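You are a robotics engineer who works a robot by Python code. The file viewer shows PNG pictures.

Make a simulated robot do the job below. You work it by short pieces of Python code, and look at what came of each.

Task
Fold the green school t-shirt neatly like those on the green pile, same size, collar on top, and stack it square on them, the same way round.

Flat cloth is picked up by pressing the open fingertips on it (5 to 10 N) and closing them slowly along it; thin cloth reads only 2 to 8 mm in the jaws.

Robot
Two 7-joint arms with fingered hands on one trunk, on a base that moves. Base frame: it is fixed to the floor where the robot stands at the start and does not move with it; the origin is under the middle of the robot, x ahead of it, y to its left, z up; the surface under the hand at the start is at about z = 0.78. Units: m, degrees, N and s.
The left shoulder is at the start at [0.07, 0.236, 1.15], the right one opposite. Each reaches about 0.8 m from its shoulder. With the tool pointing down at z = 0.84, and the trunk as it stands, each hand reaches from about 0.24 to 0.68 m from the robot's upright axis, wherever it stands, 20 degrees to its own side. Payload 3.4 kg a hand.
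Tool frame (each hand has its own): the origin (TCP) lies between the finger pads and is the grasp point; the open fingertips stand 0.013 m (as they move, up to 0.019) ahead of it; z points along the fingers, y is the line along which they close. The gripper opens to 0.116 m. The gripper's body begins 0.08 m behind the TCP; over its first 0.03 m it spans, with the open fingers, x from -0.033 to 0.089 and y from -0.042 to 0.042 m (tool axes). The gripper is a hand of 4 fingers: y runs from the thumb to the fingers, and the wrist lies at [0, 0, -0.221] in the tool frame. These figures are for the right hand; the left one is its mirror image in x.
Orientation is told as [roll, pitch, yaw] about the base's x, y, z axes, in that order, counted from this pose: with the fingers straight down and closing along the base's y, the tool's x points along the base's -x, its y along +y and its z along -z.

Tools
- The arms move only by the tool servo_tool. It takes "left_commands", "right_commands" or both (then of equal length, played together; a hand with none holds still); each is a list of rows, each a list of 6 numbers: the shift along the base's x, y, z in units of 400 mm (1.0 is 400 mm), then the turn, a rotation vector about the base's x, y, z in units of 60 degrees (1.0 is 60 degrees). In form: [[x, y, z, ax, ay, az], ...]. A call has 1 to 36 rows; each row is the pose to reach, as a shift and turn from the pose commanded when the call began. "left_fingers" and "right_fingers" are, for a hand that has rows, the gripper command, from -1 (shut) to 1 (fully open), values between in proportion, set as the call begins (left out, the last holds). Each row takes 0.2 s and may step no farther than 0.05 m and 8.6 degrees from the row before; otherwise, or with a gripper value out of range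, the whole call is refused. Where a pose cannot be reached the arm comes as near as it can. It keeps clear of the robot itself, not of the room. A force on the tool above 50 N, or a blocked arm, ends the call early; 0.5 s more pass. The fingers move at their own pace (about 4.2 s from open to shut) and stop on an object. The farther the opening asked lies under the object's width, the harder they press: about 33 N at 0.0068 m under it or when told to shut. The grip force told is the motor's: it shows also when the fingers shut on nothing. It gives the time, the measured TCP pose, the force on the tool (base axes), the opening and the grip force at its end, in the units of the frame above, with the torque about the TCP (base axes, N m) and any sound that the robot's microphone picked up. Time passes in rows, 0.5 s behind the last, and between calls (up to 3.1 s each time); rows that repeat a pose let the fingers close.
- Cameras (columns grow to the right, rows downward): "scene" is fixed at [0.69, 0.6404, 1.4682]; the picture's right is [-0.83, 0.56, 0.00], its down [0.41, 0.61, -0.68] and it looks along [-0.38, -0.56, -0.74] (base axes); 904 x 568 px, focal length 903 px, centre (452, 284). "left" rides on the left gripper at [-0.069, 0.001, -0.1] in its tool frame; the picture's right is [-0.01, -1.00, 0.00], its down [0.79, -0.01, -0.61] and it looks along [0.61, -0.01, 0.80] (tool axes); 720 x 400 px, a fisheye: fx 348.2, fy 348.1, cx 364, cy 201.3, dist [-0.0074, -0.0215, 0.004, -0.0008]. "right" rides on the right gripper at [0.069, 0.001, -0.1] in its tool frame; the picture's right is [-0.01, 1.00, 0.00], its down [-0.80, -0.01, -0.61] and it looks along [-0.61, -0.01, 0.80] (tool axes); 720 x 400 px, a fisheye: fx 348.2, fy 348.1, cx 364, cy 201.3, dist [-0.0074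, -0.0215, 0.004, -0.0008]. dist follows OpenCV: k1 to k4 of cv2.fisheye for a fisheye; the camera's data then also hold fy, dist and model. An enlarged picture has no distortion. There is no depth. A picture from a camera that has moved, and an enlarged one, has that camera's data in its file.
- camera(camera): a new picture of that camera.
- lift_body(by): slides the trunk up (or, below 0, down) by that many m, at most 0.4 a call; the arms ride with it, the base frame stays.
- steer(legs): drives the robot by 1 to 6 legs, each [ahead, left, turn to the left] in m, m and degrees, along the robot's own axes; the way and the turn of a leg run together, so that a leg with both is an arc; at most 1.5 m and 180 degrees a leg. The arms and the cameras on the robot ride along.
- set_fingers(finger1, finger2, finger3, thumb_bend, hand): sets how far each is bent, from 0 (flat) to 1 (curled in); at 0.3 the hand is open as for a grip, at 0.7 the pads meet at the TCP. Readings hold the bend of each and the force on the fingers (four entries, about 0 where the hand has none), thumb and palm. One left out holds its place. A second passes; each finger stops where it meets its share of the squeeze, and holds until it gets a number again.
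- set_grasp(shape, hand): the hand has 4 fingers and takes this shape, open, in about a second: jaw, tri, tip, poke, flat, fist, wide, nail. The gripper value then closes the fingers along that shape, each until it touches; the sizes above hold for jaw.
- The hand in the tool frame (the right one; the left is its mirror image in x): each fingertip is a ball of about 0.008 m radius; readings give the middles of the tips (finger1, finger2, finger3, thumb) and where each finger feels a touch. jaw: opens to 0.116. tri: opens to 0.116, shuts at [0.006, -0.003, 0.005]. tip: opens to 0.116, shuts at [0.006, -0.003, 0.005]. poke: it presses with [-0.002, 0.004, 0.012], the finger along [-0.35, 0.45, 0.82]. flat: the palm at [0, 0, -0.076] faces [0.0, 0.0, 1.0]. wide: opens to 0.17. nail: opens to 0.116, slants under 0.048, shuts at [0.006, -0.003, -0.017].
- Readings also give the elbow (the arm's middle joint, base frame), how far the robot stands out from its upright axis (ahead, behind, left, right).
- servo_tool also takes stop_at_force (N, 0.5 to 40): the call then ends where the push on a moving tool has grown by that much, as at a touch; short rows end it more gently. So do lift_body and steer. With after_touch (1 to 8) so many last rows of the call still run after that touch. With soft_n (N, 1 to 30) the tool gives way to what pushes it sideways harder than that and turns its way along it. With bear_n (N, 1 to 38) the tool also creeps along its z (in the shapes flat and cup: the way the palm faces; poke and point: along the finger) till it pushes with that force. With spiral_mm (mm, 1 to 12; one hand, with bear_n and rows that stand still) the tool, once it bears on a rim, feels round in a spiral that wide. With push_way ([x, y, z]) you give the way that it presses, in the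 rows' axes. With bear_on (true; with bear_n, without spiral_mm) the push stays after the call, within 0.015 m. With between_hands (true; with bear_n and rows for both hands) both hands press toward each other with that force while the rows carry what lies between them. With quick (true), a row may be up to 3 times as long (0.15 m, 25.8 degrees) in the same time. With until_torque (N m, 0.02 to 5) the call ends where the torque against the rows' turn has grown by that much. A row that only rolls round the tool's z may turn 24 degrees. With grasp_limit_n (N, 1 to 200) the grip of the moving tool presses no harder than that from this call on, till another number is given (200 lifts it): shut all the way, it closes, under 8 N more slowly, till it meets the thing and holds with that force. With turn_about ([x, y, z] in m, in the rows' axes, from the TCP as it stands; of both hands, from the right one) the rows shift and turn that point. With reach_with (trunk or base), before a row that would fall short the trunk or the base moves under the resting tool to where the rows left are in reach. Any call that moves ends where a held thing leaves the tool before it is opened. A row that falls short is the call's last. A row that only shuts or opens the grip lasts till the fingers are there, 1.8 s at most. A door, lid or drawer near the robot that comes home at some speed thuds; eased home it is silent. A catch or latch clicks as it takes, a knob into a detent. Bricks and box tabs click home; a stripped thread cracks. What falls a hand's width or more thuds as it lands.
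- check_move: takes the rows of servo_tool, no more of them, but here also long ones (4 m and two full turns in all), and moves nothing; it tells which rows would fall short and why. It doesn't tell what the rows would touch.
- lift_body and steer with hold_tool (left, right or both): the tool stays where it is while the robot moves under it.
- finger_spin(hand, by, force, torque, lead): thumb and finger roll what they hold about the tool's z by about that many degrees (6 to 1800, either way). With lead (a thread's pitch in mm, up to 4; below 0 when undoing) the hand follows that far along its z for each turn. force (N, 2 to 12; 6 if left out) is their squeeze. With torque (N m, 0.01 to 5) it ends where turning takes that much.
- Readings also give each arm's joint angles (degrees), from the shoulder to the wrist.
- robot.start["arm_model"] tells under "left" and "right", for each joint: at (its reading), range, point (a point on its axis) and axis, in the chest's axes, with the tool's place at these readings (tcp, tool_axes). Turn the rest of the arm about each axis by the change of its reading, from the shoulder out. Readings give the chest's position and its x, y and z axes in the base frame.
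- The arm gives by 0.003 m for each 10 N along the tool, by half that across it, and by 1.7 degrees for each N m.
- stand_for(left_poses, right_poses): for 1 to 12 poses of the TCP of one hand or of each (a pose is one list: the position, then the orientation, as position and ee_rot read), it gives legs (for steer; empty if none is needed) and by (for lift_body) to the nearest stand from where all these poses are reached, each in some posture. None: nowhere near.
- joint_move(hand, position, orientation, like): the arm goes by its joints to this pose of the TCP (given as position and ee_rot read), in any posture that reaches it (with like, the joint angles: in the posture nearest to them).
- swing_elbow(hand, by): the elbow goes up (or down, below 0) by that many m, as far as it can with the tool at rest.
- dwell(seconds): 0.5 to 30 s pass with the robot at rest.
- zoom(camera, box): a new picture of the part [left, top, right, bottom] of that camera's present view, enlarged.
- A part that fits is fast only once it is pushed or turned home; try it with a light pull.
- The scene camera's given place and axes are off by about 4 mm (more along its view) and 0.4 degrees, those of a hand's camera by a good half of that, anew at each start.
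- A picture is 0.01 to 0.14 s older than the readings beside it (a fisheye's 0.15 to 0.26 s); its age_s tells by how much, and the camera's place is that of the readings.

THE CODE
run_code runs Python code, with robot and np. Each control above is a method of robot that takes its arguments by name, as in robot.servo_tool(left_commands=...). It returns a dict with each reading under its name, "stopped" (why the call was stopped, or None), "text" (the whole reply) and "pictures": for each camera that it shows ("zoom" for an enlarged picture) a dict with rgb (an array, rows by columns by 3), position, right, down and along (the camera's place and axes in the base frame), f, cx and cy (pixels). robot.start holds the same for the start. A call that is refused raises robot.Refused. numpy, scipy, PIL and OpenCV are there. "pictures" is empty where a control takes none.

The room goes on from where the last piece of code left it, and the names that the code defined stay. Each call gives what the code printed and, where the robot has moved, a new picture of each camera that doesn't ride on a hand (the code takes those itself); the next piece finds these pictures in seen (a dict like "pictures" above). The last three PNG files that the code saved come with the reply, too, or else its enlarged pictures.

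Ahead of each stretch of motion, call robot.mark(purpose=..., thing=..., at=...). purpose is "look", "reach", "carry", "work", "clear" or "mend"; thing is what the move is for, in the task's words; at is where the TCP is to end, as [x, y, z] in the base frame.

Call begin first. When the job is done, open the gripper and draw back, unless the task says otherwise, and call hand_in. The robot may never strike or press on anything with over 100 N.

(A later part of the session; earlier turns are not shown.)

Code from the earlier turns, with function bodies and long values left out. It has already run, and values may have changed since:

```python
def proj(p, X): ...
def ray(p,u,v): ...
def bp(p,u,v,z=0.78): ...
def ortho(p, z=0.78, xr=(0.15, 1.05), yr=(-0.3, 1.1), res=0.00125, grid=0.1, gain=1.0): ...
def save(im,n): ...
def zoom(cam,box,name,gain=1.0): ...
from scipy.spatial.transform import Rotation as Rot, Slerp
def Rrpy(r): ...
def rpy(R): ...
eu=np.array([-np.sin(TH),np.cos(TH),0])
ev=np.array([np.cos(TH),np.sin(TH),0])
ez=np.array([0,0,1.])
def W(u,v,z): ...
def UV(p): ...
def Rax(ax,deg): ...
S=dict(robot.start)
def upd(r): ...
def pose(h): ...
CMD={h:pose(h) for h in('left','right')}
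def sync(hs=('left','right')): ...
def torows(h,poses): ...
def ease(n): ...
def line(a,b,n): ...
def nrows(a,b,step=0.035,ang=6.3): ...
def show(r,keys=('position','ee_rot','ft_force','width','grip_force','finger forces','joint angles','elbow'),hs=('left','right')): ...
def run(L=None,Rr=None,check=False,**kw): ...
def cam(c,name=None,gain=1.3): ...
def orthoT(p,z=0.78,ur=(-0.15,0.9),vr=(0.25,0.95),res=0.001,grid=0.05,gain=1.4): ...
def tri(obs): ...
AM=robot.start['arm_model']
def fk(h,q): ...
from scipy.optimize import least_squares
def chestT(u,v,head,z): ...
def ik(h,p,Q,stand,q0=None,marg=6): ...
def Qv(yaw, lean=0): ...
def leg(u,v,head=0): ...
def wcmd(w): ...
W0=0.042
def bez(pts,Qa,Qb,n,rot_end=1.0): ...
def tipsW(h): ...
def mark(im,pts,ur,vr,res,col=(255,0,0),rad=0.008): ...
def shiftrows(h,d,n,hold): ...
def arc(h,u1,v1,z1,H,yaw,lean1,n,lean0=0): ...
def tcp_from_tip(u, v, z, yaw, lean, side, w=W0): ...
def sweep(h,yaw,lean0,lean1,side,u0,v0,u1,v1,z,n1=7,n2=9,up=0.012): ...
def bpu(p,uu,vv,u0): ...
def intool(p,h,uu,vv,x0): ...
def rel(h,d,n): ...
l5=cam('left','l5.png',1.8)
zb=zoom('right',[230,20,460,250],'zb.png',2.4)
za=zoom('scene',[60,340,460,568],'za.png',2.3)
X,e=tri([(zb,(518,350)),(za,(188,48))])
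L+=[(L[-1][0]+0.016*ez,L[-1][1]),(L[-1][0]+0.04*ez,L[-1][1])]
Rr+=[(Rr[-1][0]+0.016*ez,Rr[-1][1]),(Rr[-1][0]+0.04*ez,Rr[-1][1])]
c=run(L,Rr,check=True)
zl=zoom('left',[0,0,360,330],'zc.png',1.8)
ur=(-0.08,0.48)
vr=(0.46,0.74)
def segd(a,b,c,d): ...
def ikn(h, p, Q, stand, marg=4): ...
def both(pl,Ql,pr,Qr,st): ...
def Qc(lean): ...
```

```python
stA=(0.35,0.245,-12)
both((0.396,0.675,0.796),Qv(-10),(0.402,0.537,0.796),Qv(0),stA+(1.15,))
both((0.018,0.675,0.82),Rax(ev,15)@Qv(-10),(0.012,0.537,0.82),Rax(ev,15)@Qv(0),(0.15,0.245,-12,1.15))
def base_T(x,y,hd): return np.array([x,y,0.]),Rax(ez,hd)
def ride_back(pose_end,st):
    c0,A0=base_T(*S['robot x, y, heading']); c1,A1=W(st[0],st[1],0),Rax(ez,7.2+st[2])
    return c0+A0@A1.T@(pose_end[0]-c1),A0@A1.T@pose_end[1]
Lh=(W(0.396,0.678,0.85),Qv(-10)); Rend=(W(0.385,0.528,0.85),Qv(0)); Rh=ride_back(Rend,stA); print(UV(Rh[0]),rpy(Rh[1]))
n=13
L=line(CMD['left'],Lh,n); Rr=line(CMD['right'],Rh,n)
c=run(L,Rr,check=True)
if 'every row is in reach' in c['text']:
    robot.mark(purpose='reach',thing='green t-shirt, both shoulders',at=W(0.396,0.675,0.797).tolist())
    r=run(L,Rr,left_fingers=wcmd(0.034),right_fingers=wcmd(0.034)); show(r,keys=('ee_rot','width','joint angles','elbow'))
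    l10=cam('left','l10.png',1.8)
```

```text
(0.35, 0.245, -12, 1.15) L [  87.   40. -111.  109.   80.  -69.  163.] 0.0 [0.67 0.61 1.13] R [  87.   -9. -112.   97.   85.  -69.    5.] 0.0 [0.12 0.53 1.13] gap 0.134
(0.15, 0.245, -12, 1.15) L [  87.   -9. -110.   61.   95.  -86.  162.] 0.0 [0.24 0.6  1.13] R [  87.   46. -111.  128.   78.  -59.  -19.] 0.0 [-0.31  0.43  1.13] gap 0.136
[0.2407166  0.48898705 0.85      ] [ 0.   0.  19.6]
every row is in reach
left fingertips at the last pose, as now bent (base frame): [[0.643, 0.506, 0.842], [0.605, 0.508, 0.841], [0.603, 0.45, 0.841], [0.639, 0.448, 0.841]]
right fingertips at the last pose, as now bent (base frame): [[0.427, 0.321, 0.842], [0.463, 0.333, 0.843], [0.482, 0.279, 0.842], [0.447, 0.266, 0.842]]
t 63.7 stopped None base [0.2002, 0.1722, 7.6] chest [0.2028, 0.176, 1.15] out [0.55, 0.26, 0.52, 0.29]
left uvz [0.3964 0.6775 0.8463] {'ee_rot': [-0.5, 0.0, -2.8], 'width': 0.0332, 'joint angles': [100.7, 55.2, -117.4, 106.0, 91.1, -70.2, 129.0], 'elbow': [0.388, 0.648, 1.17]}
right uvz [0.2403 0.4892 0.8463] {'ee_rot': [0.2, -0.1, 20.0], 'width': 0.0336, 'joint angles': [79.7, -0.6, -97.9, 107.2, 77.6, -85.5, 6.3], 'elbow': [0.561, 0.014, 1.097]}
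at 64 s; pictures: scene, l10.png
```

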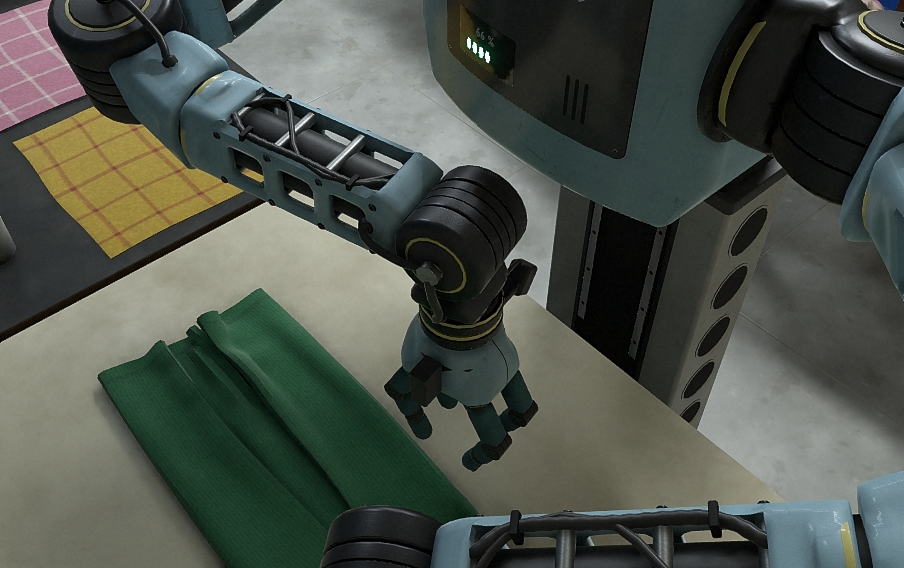

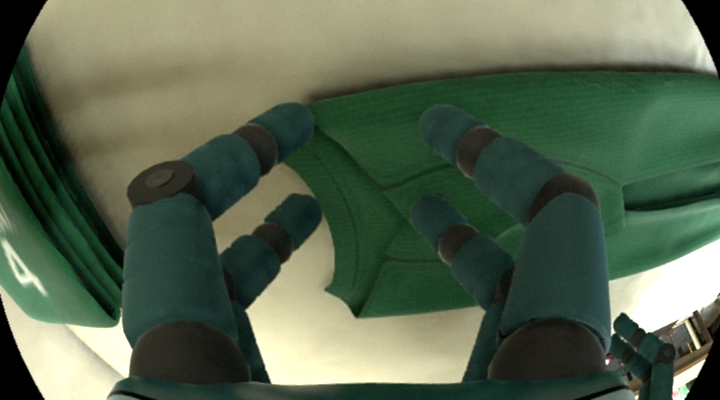

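```python
lg=leg(*stA); print(lg)
r=upd(robot.steer(legs=[lg],hold_tool='left')); show(r,keys=('ee_rot','width','joint angles','elbow')); sync()
print(UV(np.r_[S['robot x, y, heading'][:2],0]))
l11=cam('left','l11.png',1.8); r11=cam('right','r11.png',1.8)
def tipmarks(u,v,yaw,w):
    Q=Qv(yaw); return [UV(W(u,v,0)+Q@np.array([i*0.019,j*(w/2+0.008),0])) for i in(-1,1) for j in(-1,1)]
ur=(0.28,0.48);vr=(0.48,0.73)
mk=tipmarks(0.396,0.675,-10,0.034)+tipmarks(0.404,0.539,0,0.034)
save(np.hstack([mark(orthoT(q,z=0.787,ur=ur,vr=vr,res=0.0004,grid=0.02,gain=1.9),mk,ur,vr,0.0004) for q in (l11,r11)]),'a.png')
```

```text
[0.004036483235246728, 0.20611177507341336, -12.399999999999999]
t 68.4 stopped None base [0.1986, 0.3796, -5.2] chest [0.2028, 0.3807, 1.1513] out [0.51, 0.26, 0.47, 0.29]
left uvz [0.3958 0.6774 0.8467] {'ee_rot': [-0.2, 0.2, -2.7], 'width': 0.0332, 'joint angles': [98.7, 41.0, -114.6, 113.6, 88.6, -70.0, 163.8], 'elbow': [0.526, 0.748, 1.173]}
right uvz [0.3845 0.5278 0.8467] {'ee_rot': [0.2, -0.1, 7.6], 'width': 0.0336, 'joint angles': [79.6, -0.7, -98.0, 107.2, 77.5, -85.5, 6.4], 'elbow': [0.518, 0.146, 1.098]}
[0.35171556 0.24461048 0.        ]
at 68 s; pictures: scene, l11.png, r11.png, a.png
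```

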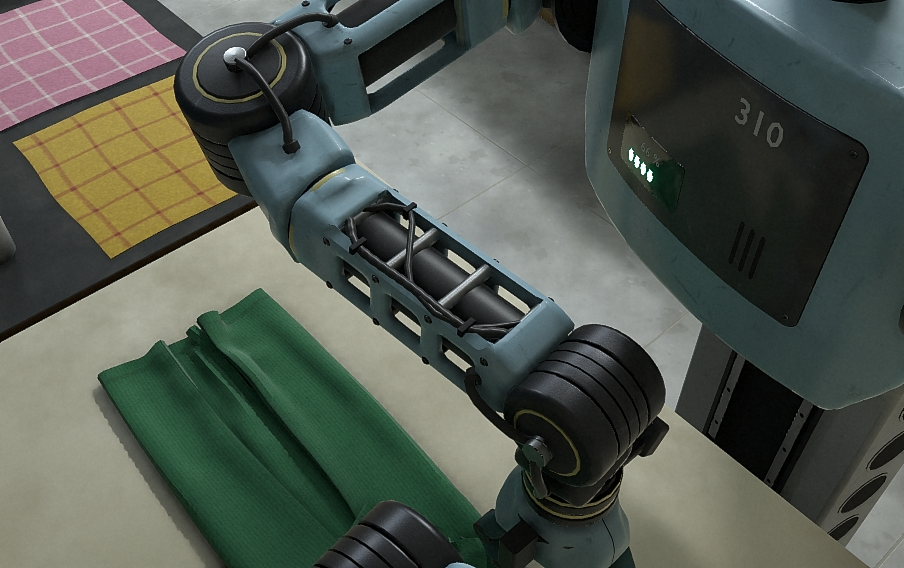

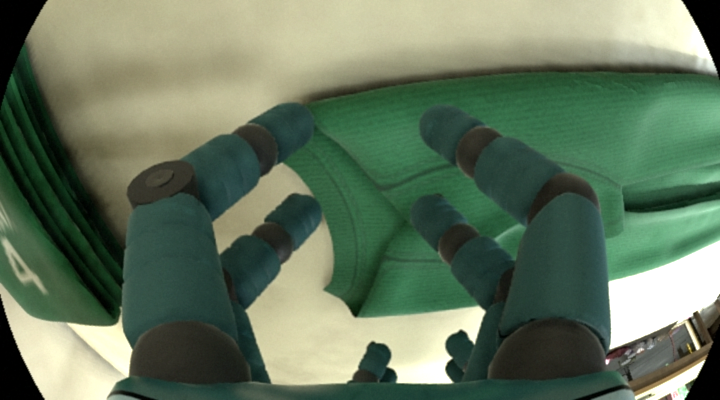

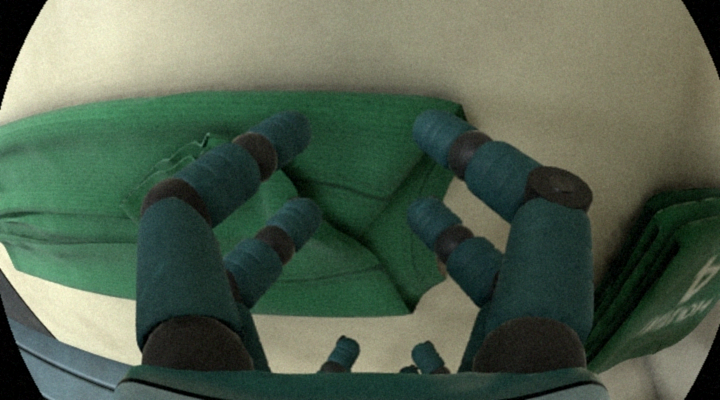

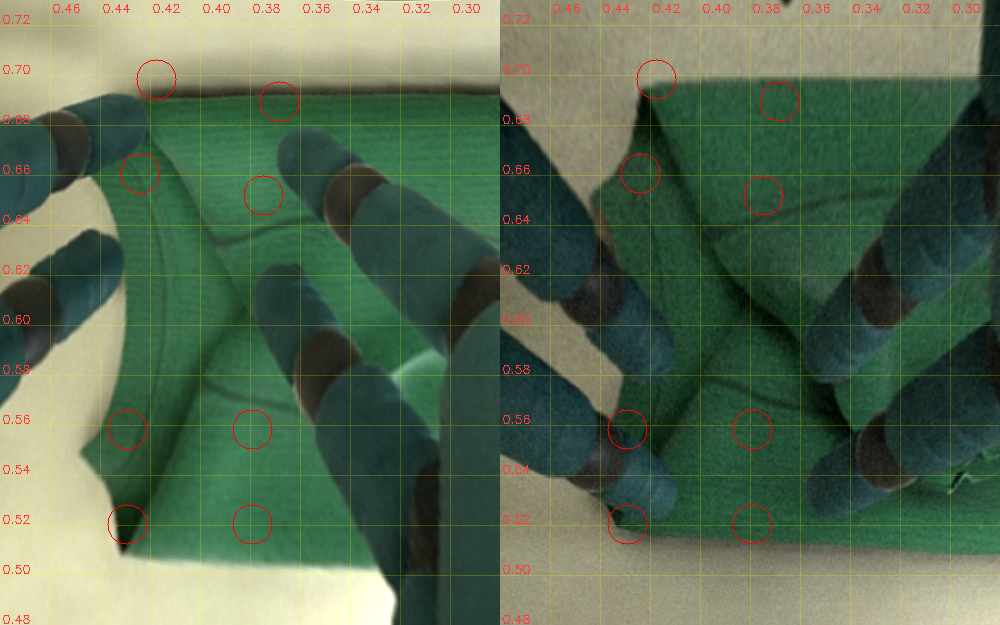

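```python
Lh=(W(0.394,0.671,0.806),Qv(-8)); Rh=(W(0.399,0.538,0.806),Qv(0))
L=line(CMD['left'],Lh,4); Rr=bez([CMD['right'][0],W(0.399,0.538,0.83),Rh[0]],CMD['right'][1],Rh[1],4)
c=run(L,Rr,check=True)
if 'every row is in reach' in c['text']:
    robot.mark(purpose='reach',thing='green t-shirt, both shoulders',at=W(0.394,0.671,0.797).tolist())
    r=run(L,Rr); show(r,keys=('ft_force','width'))
    r=run(shiftrows('left',-0.003*ez,1,4),shiftrows('right',-0.003*ez,1,4),bear_n=7); show(r,keys=('ft_force','width','joint angles'))
    if r['stopped'] is None and r['left_ft_force'][2]>3 and r['right_ft_force'][2]>3:
        robot.mark(purpose='work',thing='green t-shirt, pinch the shoulders',at=W(0.381,0.669,0.797).tolist())
        r=run(shiftrows('left',-0.013*Qv(-8)[:,1],5,3),shiftrows('right',-0.013*eu,5,3),bear_n=7,left_fingers=-1,right_fingers=-1)
        show(r,keys=('ft_force','width','grip_force'))
    l3=cam('left','l3.png',1.9); r3=cam('right','r3.png',2.0)
```

```text
every row is in reach
left fingertips at the last pose, as now bent (base frame): [[0.636, 0.499, 0.801], [0.598, 0.5, 0.801], [0.597, 0.45, 0.801], [0.634, 0.45, 0.801]]
right fingertips at the last pose, as now bent (base frame): [[0.462, 0.486, 0.802], [0.499, 0.491, 0.801], [0.506, 0.442, 0.801], [0.468, 0.436, 0.801]]
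t 69.7 stopped None base [0.1985, 0.3794, -5.2] chest [0.2029, 0.3805, 1.1513] out [0.5, 0.26, 0.46, 0.29]
left uvz [0.3938 0.6715 0.8062] {'ft_force': [-0.5, 0.0, 0.3], 'width': 0.0332}
right uvz [0.3989 0.5378 0.8056] {'ft_force': [0.5, -0.2, 0.9], 'width': 0.0336}
t 71.1 stopped None base [0.1985, 0.3795, -5.2] chest [0.2022, 0.3804, 1.1514] out [0.5, 0.26, 0.46, 0.29]
left uvz [0.3939 0.6709 0.7972] {'ft_force': [0.4, -0.1, 3.5], 'width': 0.034, 'joint angles': [92.5, 38.7, -117.0, 111.1, 82.3, -65.5, 168.0]}
right uvz [0.3989 0.5377 0.7971] {'ft_force': [-0.4, 0.1, 5.0], 'width': 0.0336, 'joint angles': [74.8, -4.5, -102.9, 98.4, 73.2, -81.1, 3.7]}
t 73.4 stopped None base [0.1985, 0.3795, -5.2] chest [0.2014, 0.3798, 1.1513] out [0.5, 0.26, 0.45, 0.29]
left uvz [0.3802 0.6688 0.7974] {'ft_force': [-0.9, -0.4, 8.2], 'width': 0.0, 'grip_force': 32.7}
right uvz [0.385  0.5378 0.7971] {'ft_force': [-0.2, -0.3, 5.8], 'width': 0.0, 'grip_force': 33.1}
at 74 s; pictures: scene, l3.png, r3.png
```

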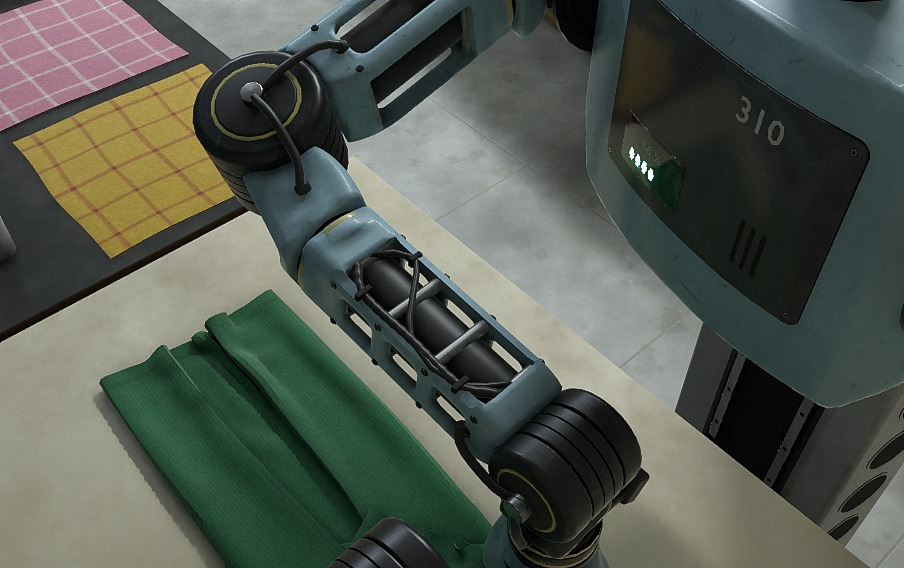

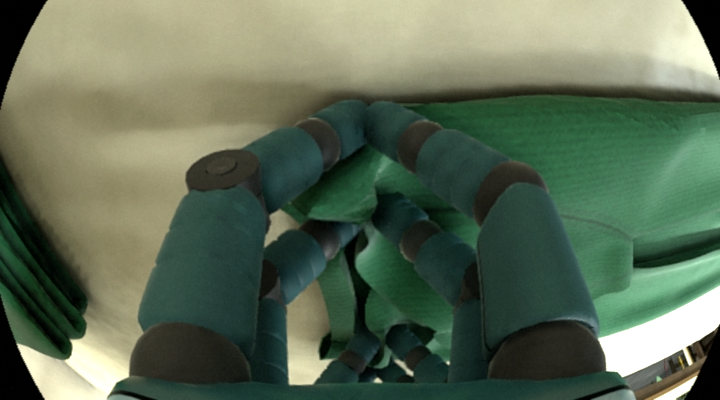

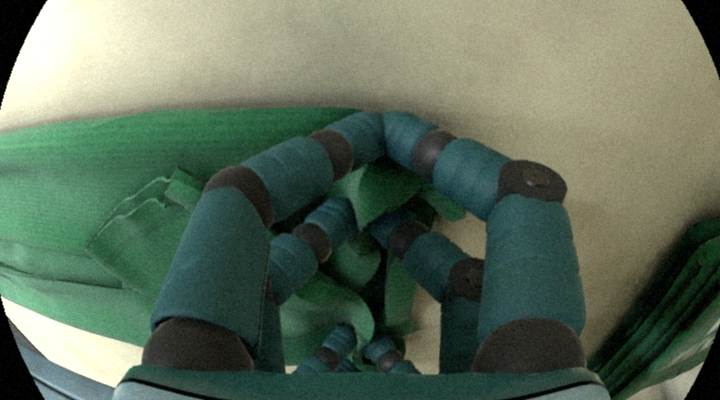

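```python
zl=zoom('left',[240,90,500,390],'zc.png',2.2)
zr=zoom('right',[250,100,510,380],'zr.png',2.4)
print(S['left_fingertips'],S['right_fingertips'])
save(orthoT(seen['scene'],z=0.786,ur=(-0.08,0.4),vr=(0.46,0.74),res=0.0006,gain=2.0,grid=0.02),'a.png')
```

```text
[[-0.0197, 0.0047, 0.0054], [0.0191, 0.0063, 0.0061], [0.0192, -0.009, 0.0068], [-0.0178, -0.0041, 0.0053]] [[0.019, 0.0108, 0.0028], [-0.0186, 0.0072, 0.0062], [-0.0197, -0.0087, 0.0057], [0.0189, 0.0017, 0.002]]
at 74 s; pictures: zc.png, zr.png, a.png
```

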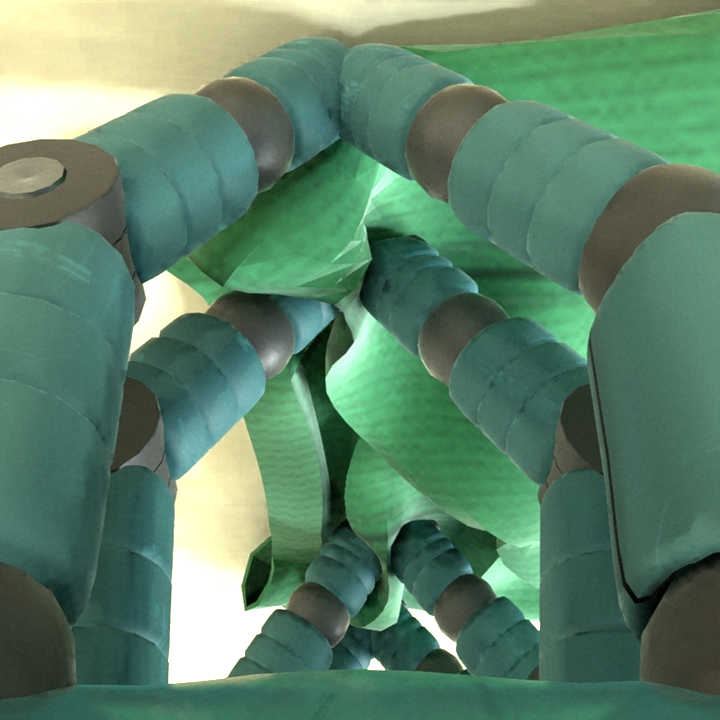

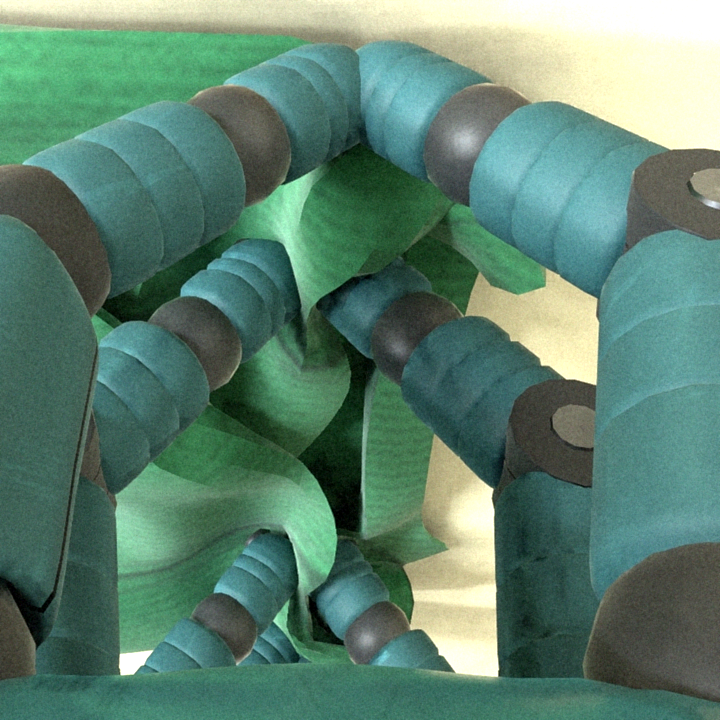

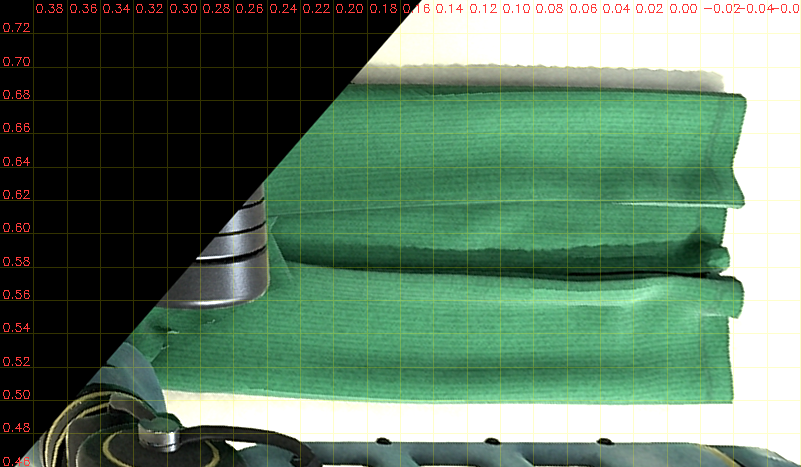

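```python
def lift_path(h,du,dz,cu,cz,n,Q1=None):
    p,Q=CMD[h]; return bez([p,p+cu*eu+cz*ez,p+du*eu+dz*ez],Q,Q if Q1 is None else Q1,n)
L=lift_path('left',-0.105,0.108,-0.03,0.085,8,Qv(-10)); Rr=lift_path('right',-0.108,0.108,-0.03,0.085,8)
c=run(L,Rr,check=True)
if 'every row is in reach' in c['text']:
    robot.mark(purpose='work',thing='green t-shirt, fold the collar half over the hem half',at=W(0.015,0.669,0.825).tolist())
    r=run(L,Rr); show(r,keys=('ft_force','width','joint angles'))
    l3=cam('left','l3.png',1.9); r3=cam('right','r3.png',2.0)
```

```text
every row is in reach
left fingertips at the last pose, as now bent (base frame): [[0.649, 0.362, 0.896], [0.611, 0.365, 0.896], [0.61, 0.35, 0.896], [0.647, 0.354, 0.898]]
right fingertips at the last pose, as now bent (base frame): [[0.479, 0.352, 0.9], [0.517, 0.353, 0.897], [0.519, 0.337, 0.898], [0.48, 0.343, 0.901]]
t 76.4 stopped None base [0.1985, 0.3795, -5.2] chest [0.203, 0.3792, 1.1508] out [0.53, 0.26, 0.36, 0.37]
left uvz [0.2755 0.6693 0.9023] {'ft_force': [-0.2, 0.3, -0.1], 'width': 0.0, 'joint angles': [99.0, 19.2, -104.1, 98.6, 96.7, -77.9, 170.1]}
right uvz [0.2774 0.538  0.9033] {'ft_force': [0.7, 0.5, -0.3], 'width': 0.0, 'joint angles': [84.8, 22.3, -90.9, 124.1, 84.4, -90.2, -0.4]}
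at 77 s; pictures: scene, l3.png, r3.png
```

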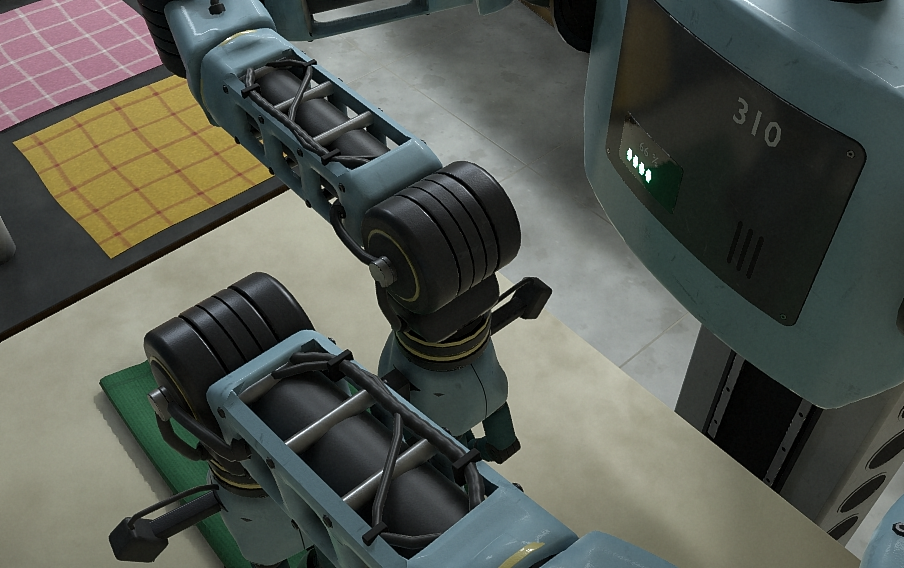

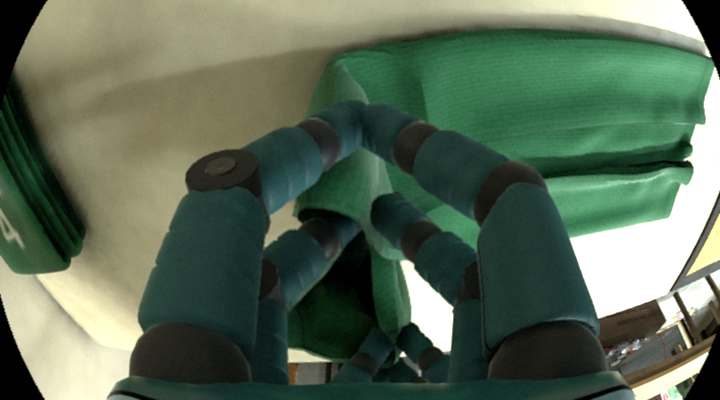

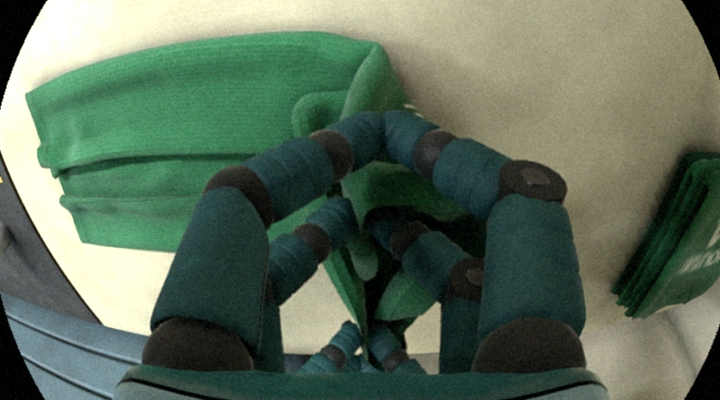

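```python
zl=zoom('left',[220,40,520,390],'zc.png',2.6)
zr=zoom('right',[230,30,530,380],'zr.png',2.8)
```

```text
at 80 s; pictures: zc.png, zr.png
```

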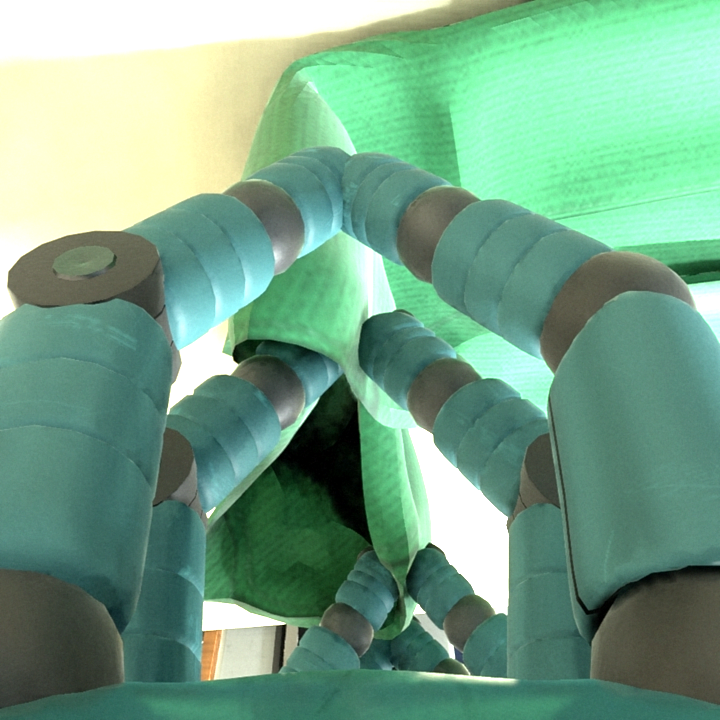

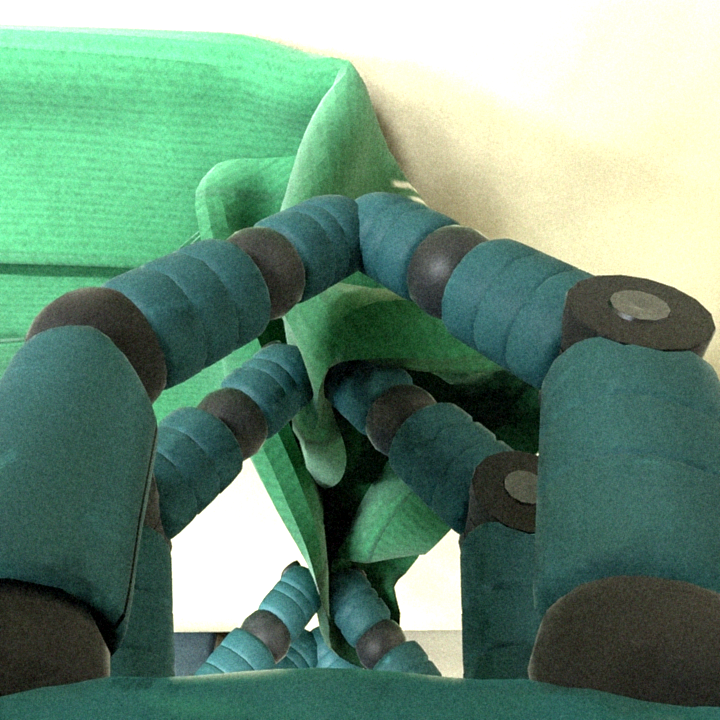

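```python
lg=leg(0.168,0.245,-12.4); print(lg)
r=upd(robot.steer(legs=[lg])); show(r,keys=('ee_rot','ft_force','width','joint angles')); sync()
print(UV(np.r_[S['robot x, y, heading'][:2],0]))
l3=cam('left','l3.png',1.7); r3=cam('right','r3.png',1.8)
```

```text
[0.03992118428759197, -0.17923759852794943, 0.0]
t 83.6 stopped None base [0.2246, 0.1972, -5.1] chest [0.2278, 0.1988, 1.1508] out [0.53, 0.26, 0.36, 0.37]
left uvz [0.0938 0.6713 0.9016] {'ee_rot': [0.2, 0.0, -2.7], 'ft_force': [-0.4, -0.4, 0.2], 'width': 0.0, 'joint angles': [98.9, 19.2, -104.2, 98.5, 96.7, -77.9, 170.0]}
right uvz [0.0958 0.5402 0.9027] {'ee_rot': [0.2, 0.2, 7.1], 'ft_force': [0.1, 0.1, 0.0], 'width': 0.0, 'joint angles': [84.8, 22.3, -90.9, 124.0, 84.4, -90.2, -0.5]}
[0.16749517 0.24754468 0.        ]
at 84 s; pictures: scene, l3.png, r3.png
```

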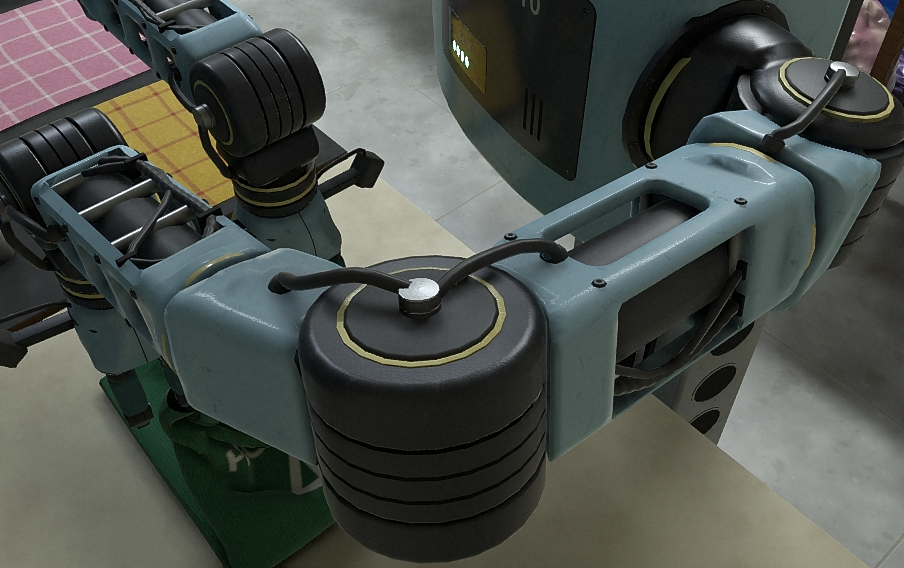

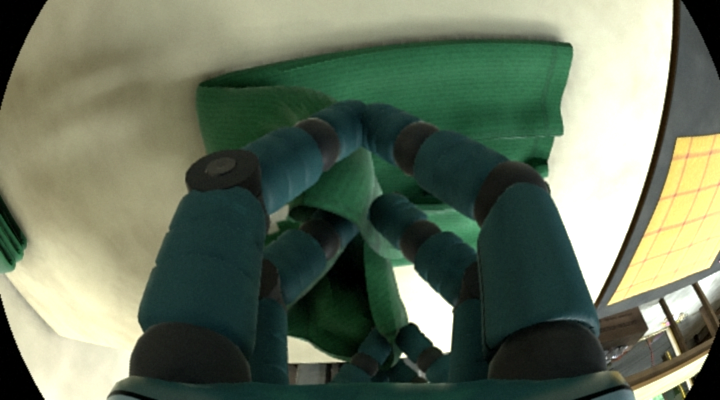

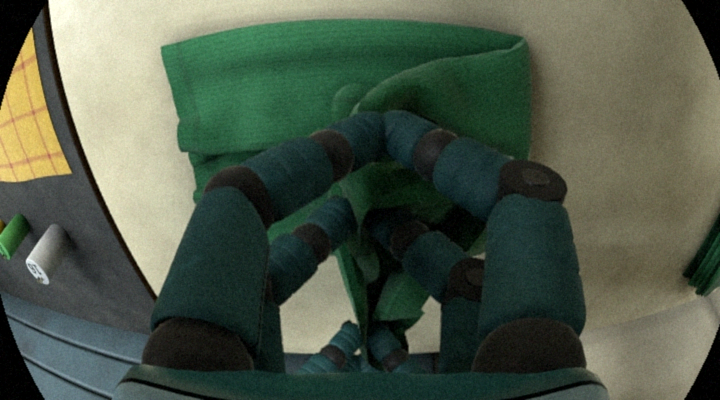

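```python
za=zoom('scene',[90,360,400,568],'za.png',3.0)
ur=(-0.08,0.3);vr=(0.46,0.74)
save(np.hstack([orthoT(q,z=0.79,ur=ur,vr=vr,res=0.0006,gain=1.8,grid=0.02) for q in (l3,r3)]),'a.png')
```

```text
at 86 s; pictures: za.png, a.png
```

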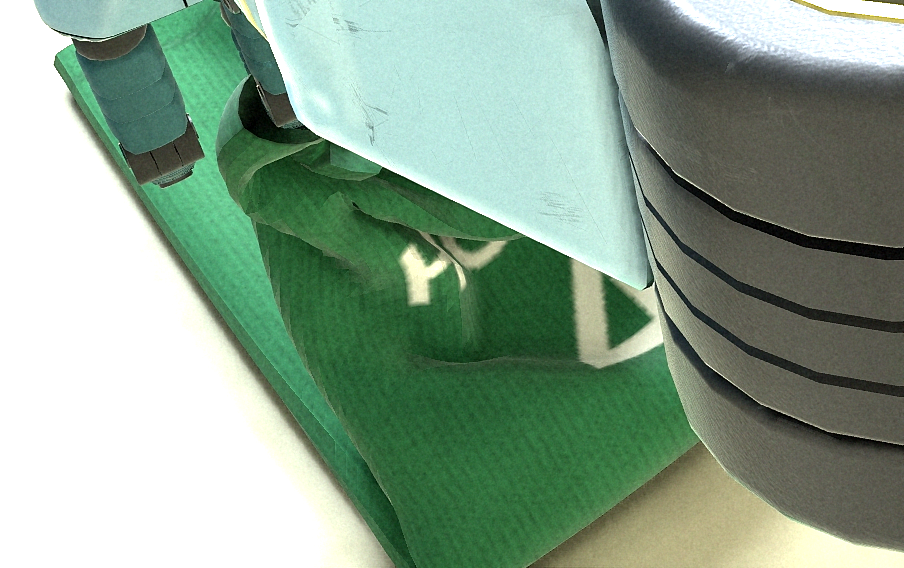

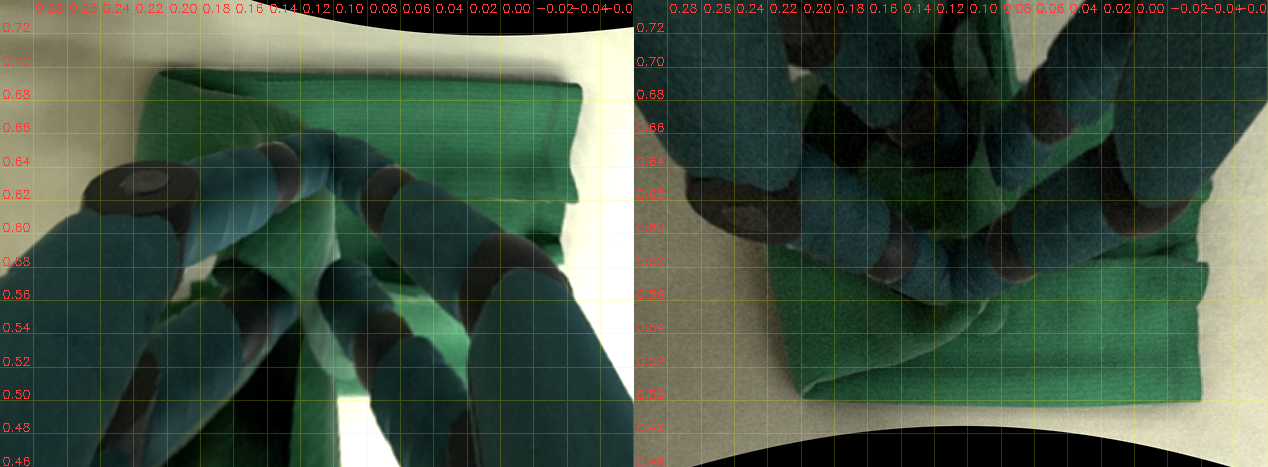

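```python
Lh=(W(0.014,0.673,0.824),Rax(ev,14)@Qv(-10)); Rh=(W(0.016,0.520,0.824),Rax(ev,14)@Qv(0))
L=bez([CMD['left'][0],W(0.04,0.673,0.872),Lh[0]],CMD['left'][1],Lh[1],8); Rr=bez([CMD['right'][0],W(0.042,0.524,0.872),Rh[0]],CMD['right'][1],Rh[1],8)
c=run(L,Rr,check=True)
if 'every row is in reach' in c['text']:
    r=run(L,Rr); show(r,keys=('ee_rot','ft_force','width','joint angles'))
    l3=cam('left','l3.png',1.7); r3=cam('right','r3.png',1.8)
    ur=(-0.08,0.3);vr=(0.46,0.74)
    save(np.hstack([orthoT(q,z=0.795,ur=ur,vr=vr,res=0.0006,gain=1.8,grid=0.02) for q in (l3,r3)]),'a.png')
```

```text
every row is in reach
left fingertips at the last pose, as now bent (base frame): [[0.684, 0.105, 0.819], [0.647, 0.107, 0.821], [0.646, 0.093, 0.817], [0.683, 0.096, 0.819]]
right fingertips at the last pose, as now bent (base frame): [[0.493, 0.091, 0.824], [0.531, 0.093, 0.82], [0.533, 0.077, 0.817], [0.494, 0.082, 0.823]]
t 91.1 stopped None base [0.2246, 0.1971, -5.1] chest [0.2272, 0.1986, 1.1508] out [0.55, 0.26, 0.3, 0.5]
left uvz [0.0138 0.6726 0.8239] {'ee_rot': [13.8, 2.5, -2.3], 'ft_force': [0.9, 0.3, 1.1], 'width': 0.0, 'joint angles': [86.8, -12.9, -109.4, 57.3, 95.7, -86.5, 162.4]}
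right uvz [0.0164 0.5196 0.8241] {'ee_rot': [13.8, -0.2, 7.2], 'ft_force': [1.0, 1.0, 0.2], 'width': 0.0, 'joint angles': [72.2, 53.2, -97.2, 134.6, 71.5, -69.6, -19.8]}
at 92 s; pictures: scene, l3.png, r3.png, a.png
```

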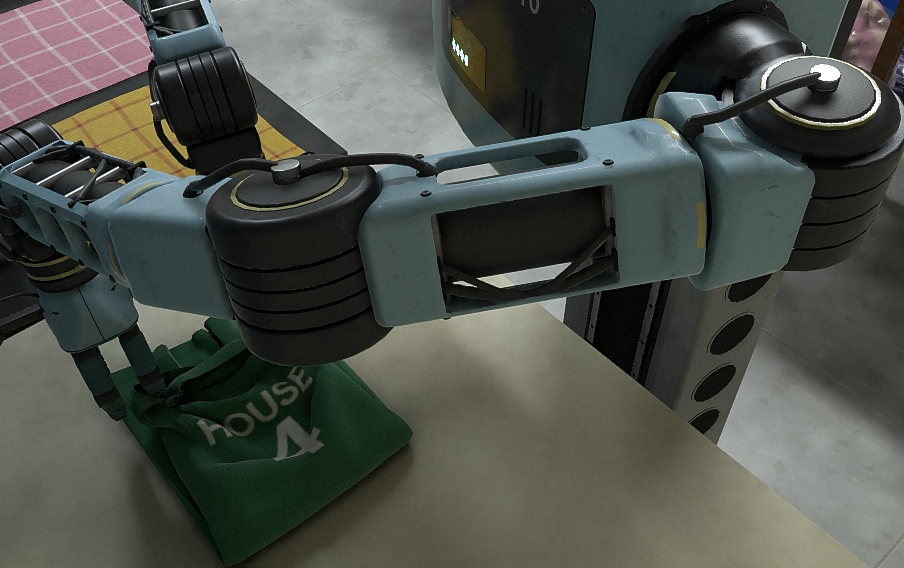

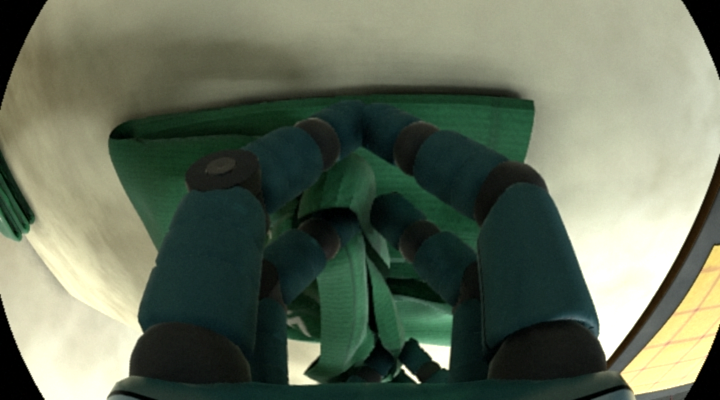

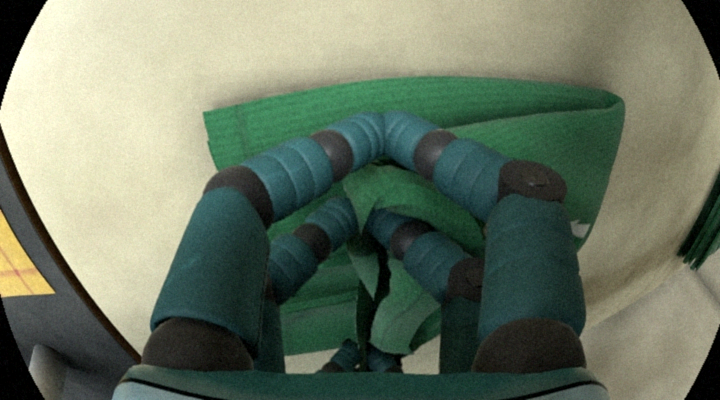

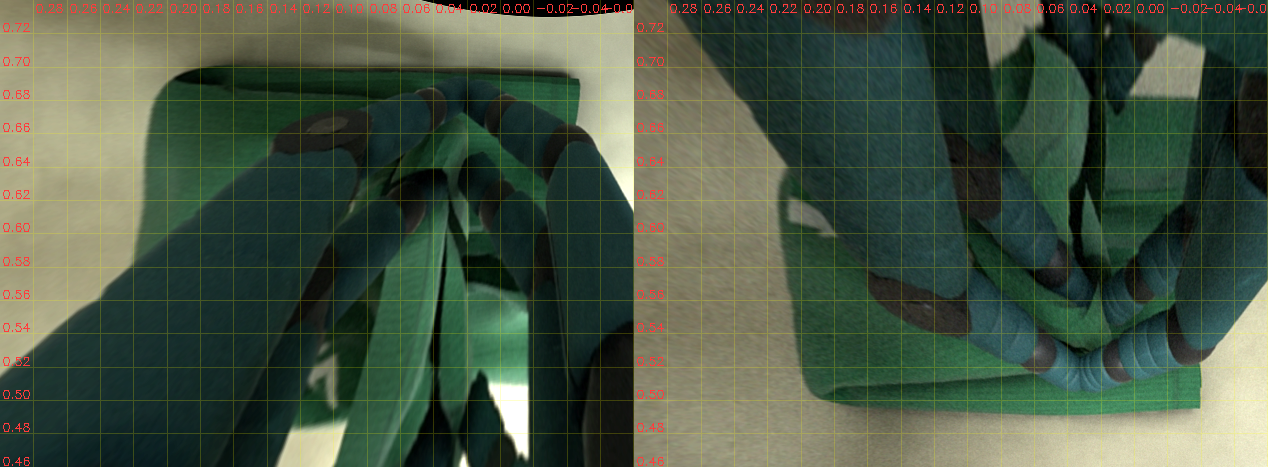

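```python
za=zoom('scene',[90,300,430,568],'za.png',2.8)
save(orthoT(za,z=0.80,ur=(-0.08,0.26),vr=(0.46,0.74),res=0.0004,gain=2.6,grid=0.02),'a.png')
zl=zoom('left',[220,100,500,390],'zc.png',2.4)
```

```text
at 95 s; pictures: za.png, a.png, zc.png
```

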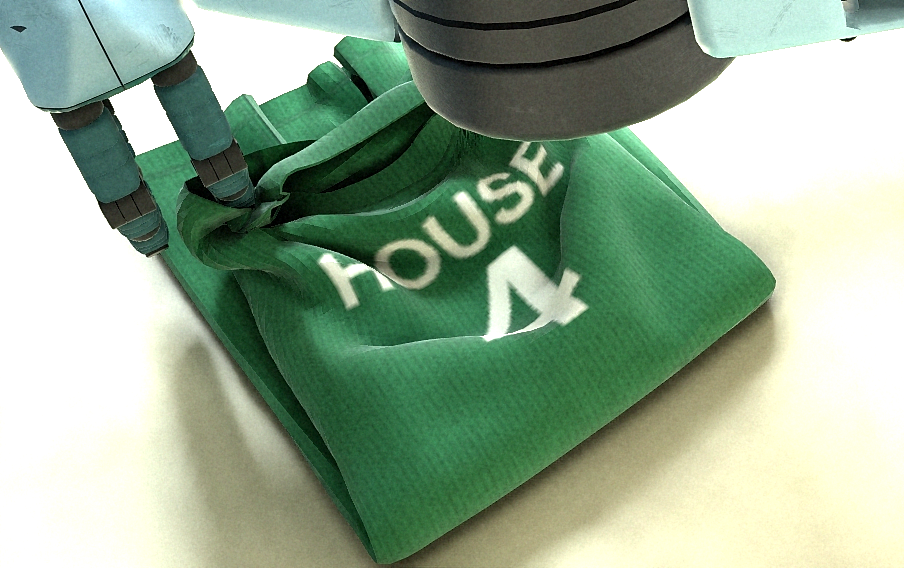

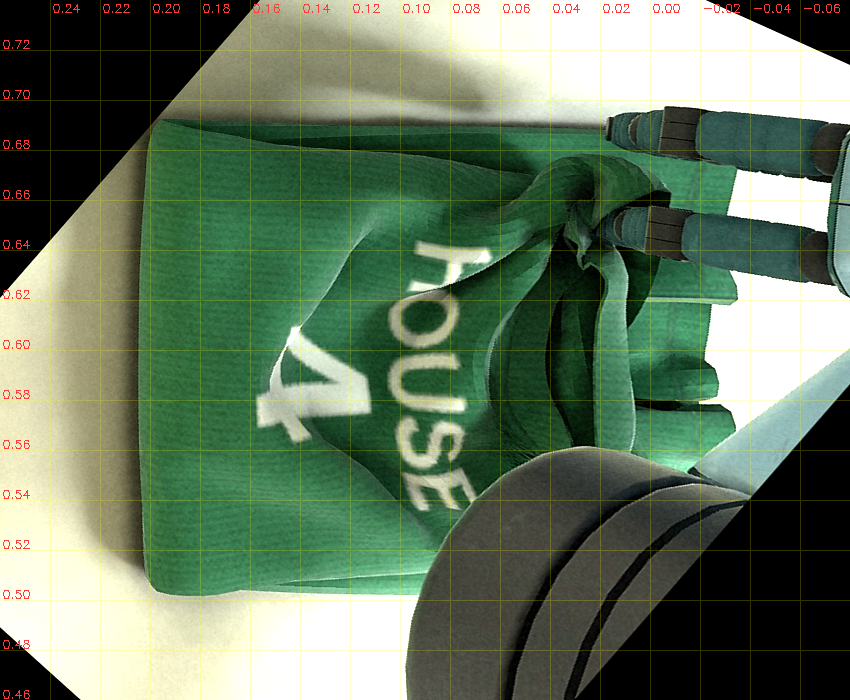

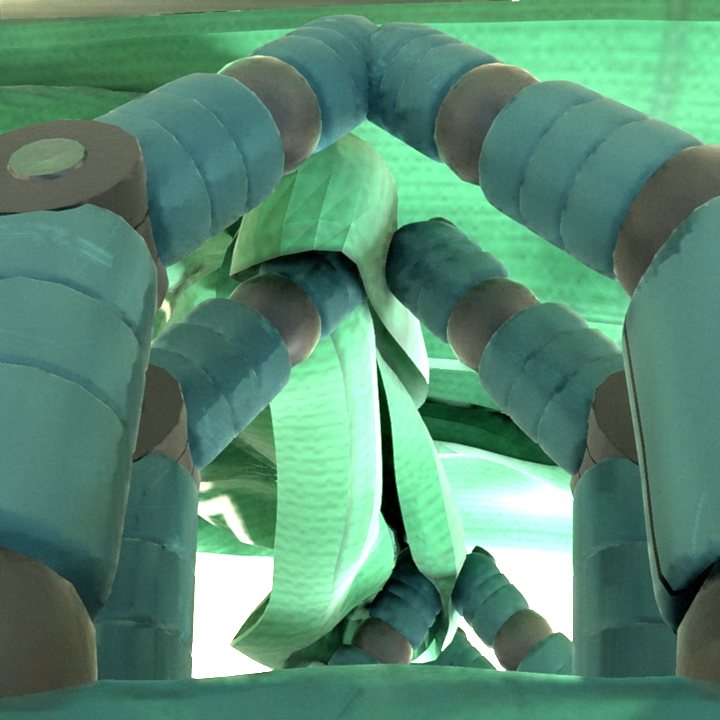

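```python
robot.mark(purpose='clear',thing='green t-shirt, shoulders',at=(CMD['left'][0]+0.012*ez-0.022*eu).tolist())
r=run(rel('left',0.010*ez-0.022*eu,7),rel('right',0.010*ez-0.022*eu,7),left_fingers=wcmd(W0),right_fingers=wcmd(W0))
show(r,keys=('ee_rot','ft_force','width','joint angles'))
for h in('left','right'): print(h,[UV(t).round(3) for t in tipsW(h)])
l5=cam('left','l5.png',1.9); r5=cam('right','r5.png',2.1)
za=zoom('scene',[70,300,430,568],'za.png',2.8)
```

```text
t 97.9 stopped None base [0.2246, 0.1971, -5.1] chest [0.2271, 0.1984, 1.1508] out [0.56, 0.26, 0.3, 0.52]
left uvz [-0.0069  0.6725  0.8343] {'ee_rot': [13.8, 2.5, -2.3], 'ft_force': [1.0, -0.2, 1.0], 'width': 0.0424, 'joint angles': [86.3, -18.1, -108.1, 49.3, 96.0, -88.6, 159.7]}
right uvz [-0.0049  0.5199  0.834 ] {'ee_rot': [13.8, -0.2, 7.2], 'ft_force': [1.1, 0.4, -0.6], 'width': 0.0418, 'joint angles': [73.3, 58.2, -96.0, 135.9, 74.5, -69.9, -24.1]}
left [array([0.019, 0.696, 0.836]), array([0.025, 0.659, 0.837]), array([-0.032,  0.648,  0.825]), array([-0.037,  0.685,  0.822])]
right [array([0.024, 0.502, 0.836]), array([0.024, 0.538, 0.836]), array([-0.032,  0.539,  0.823]), array([-0.031,  0.501,  0.823])]
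at 98 s; pictures: scene, l5.png, r5.png, za.png
```

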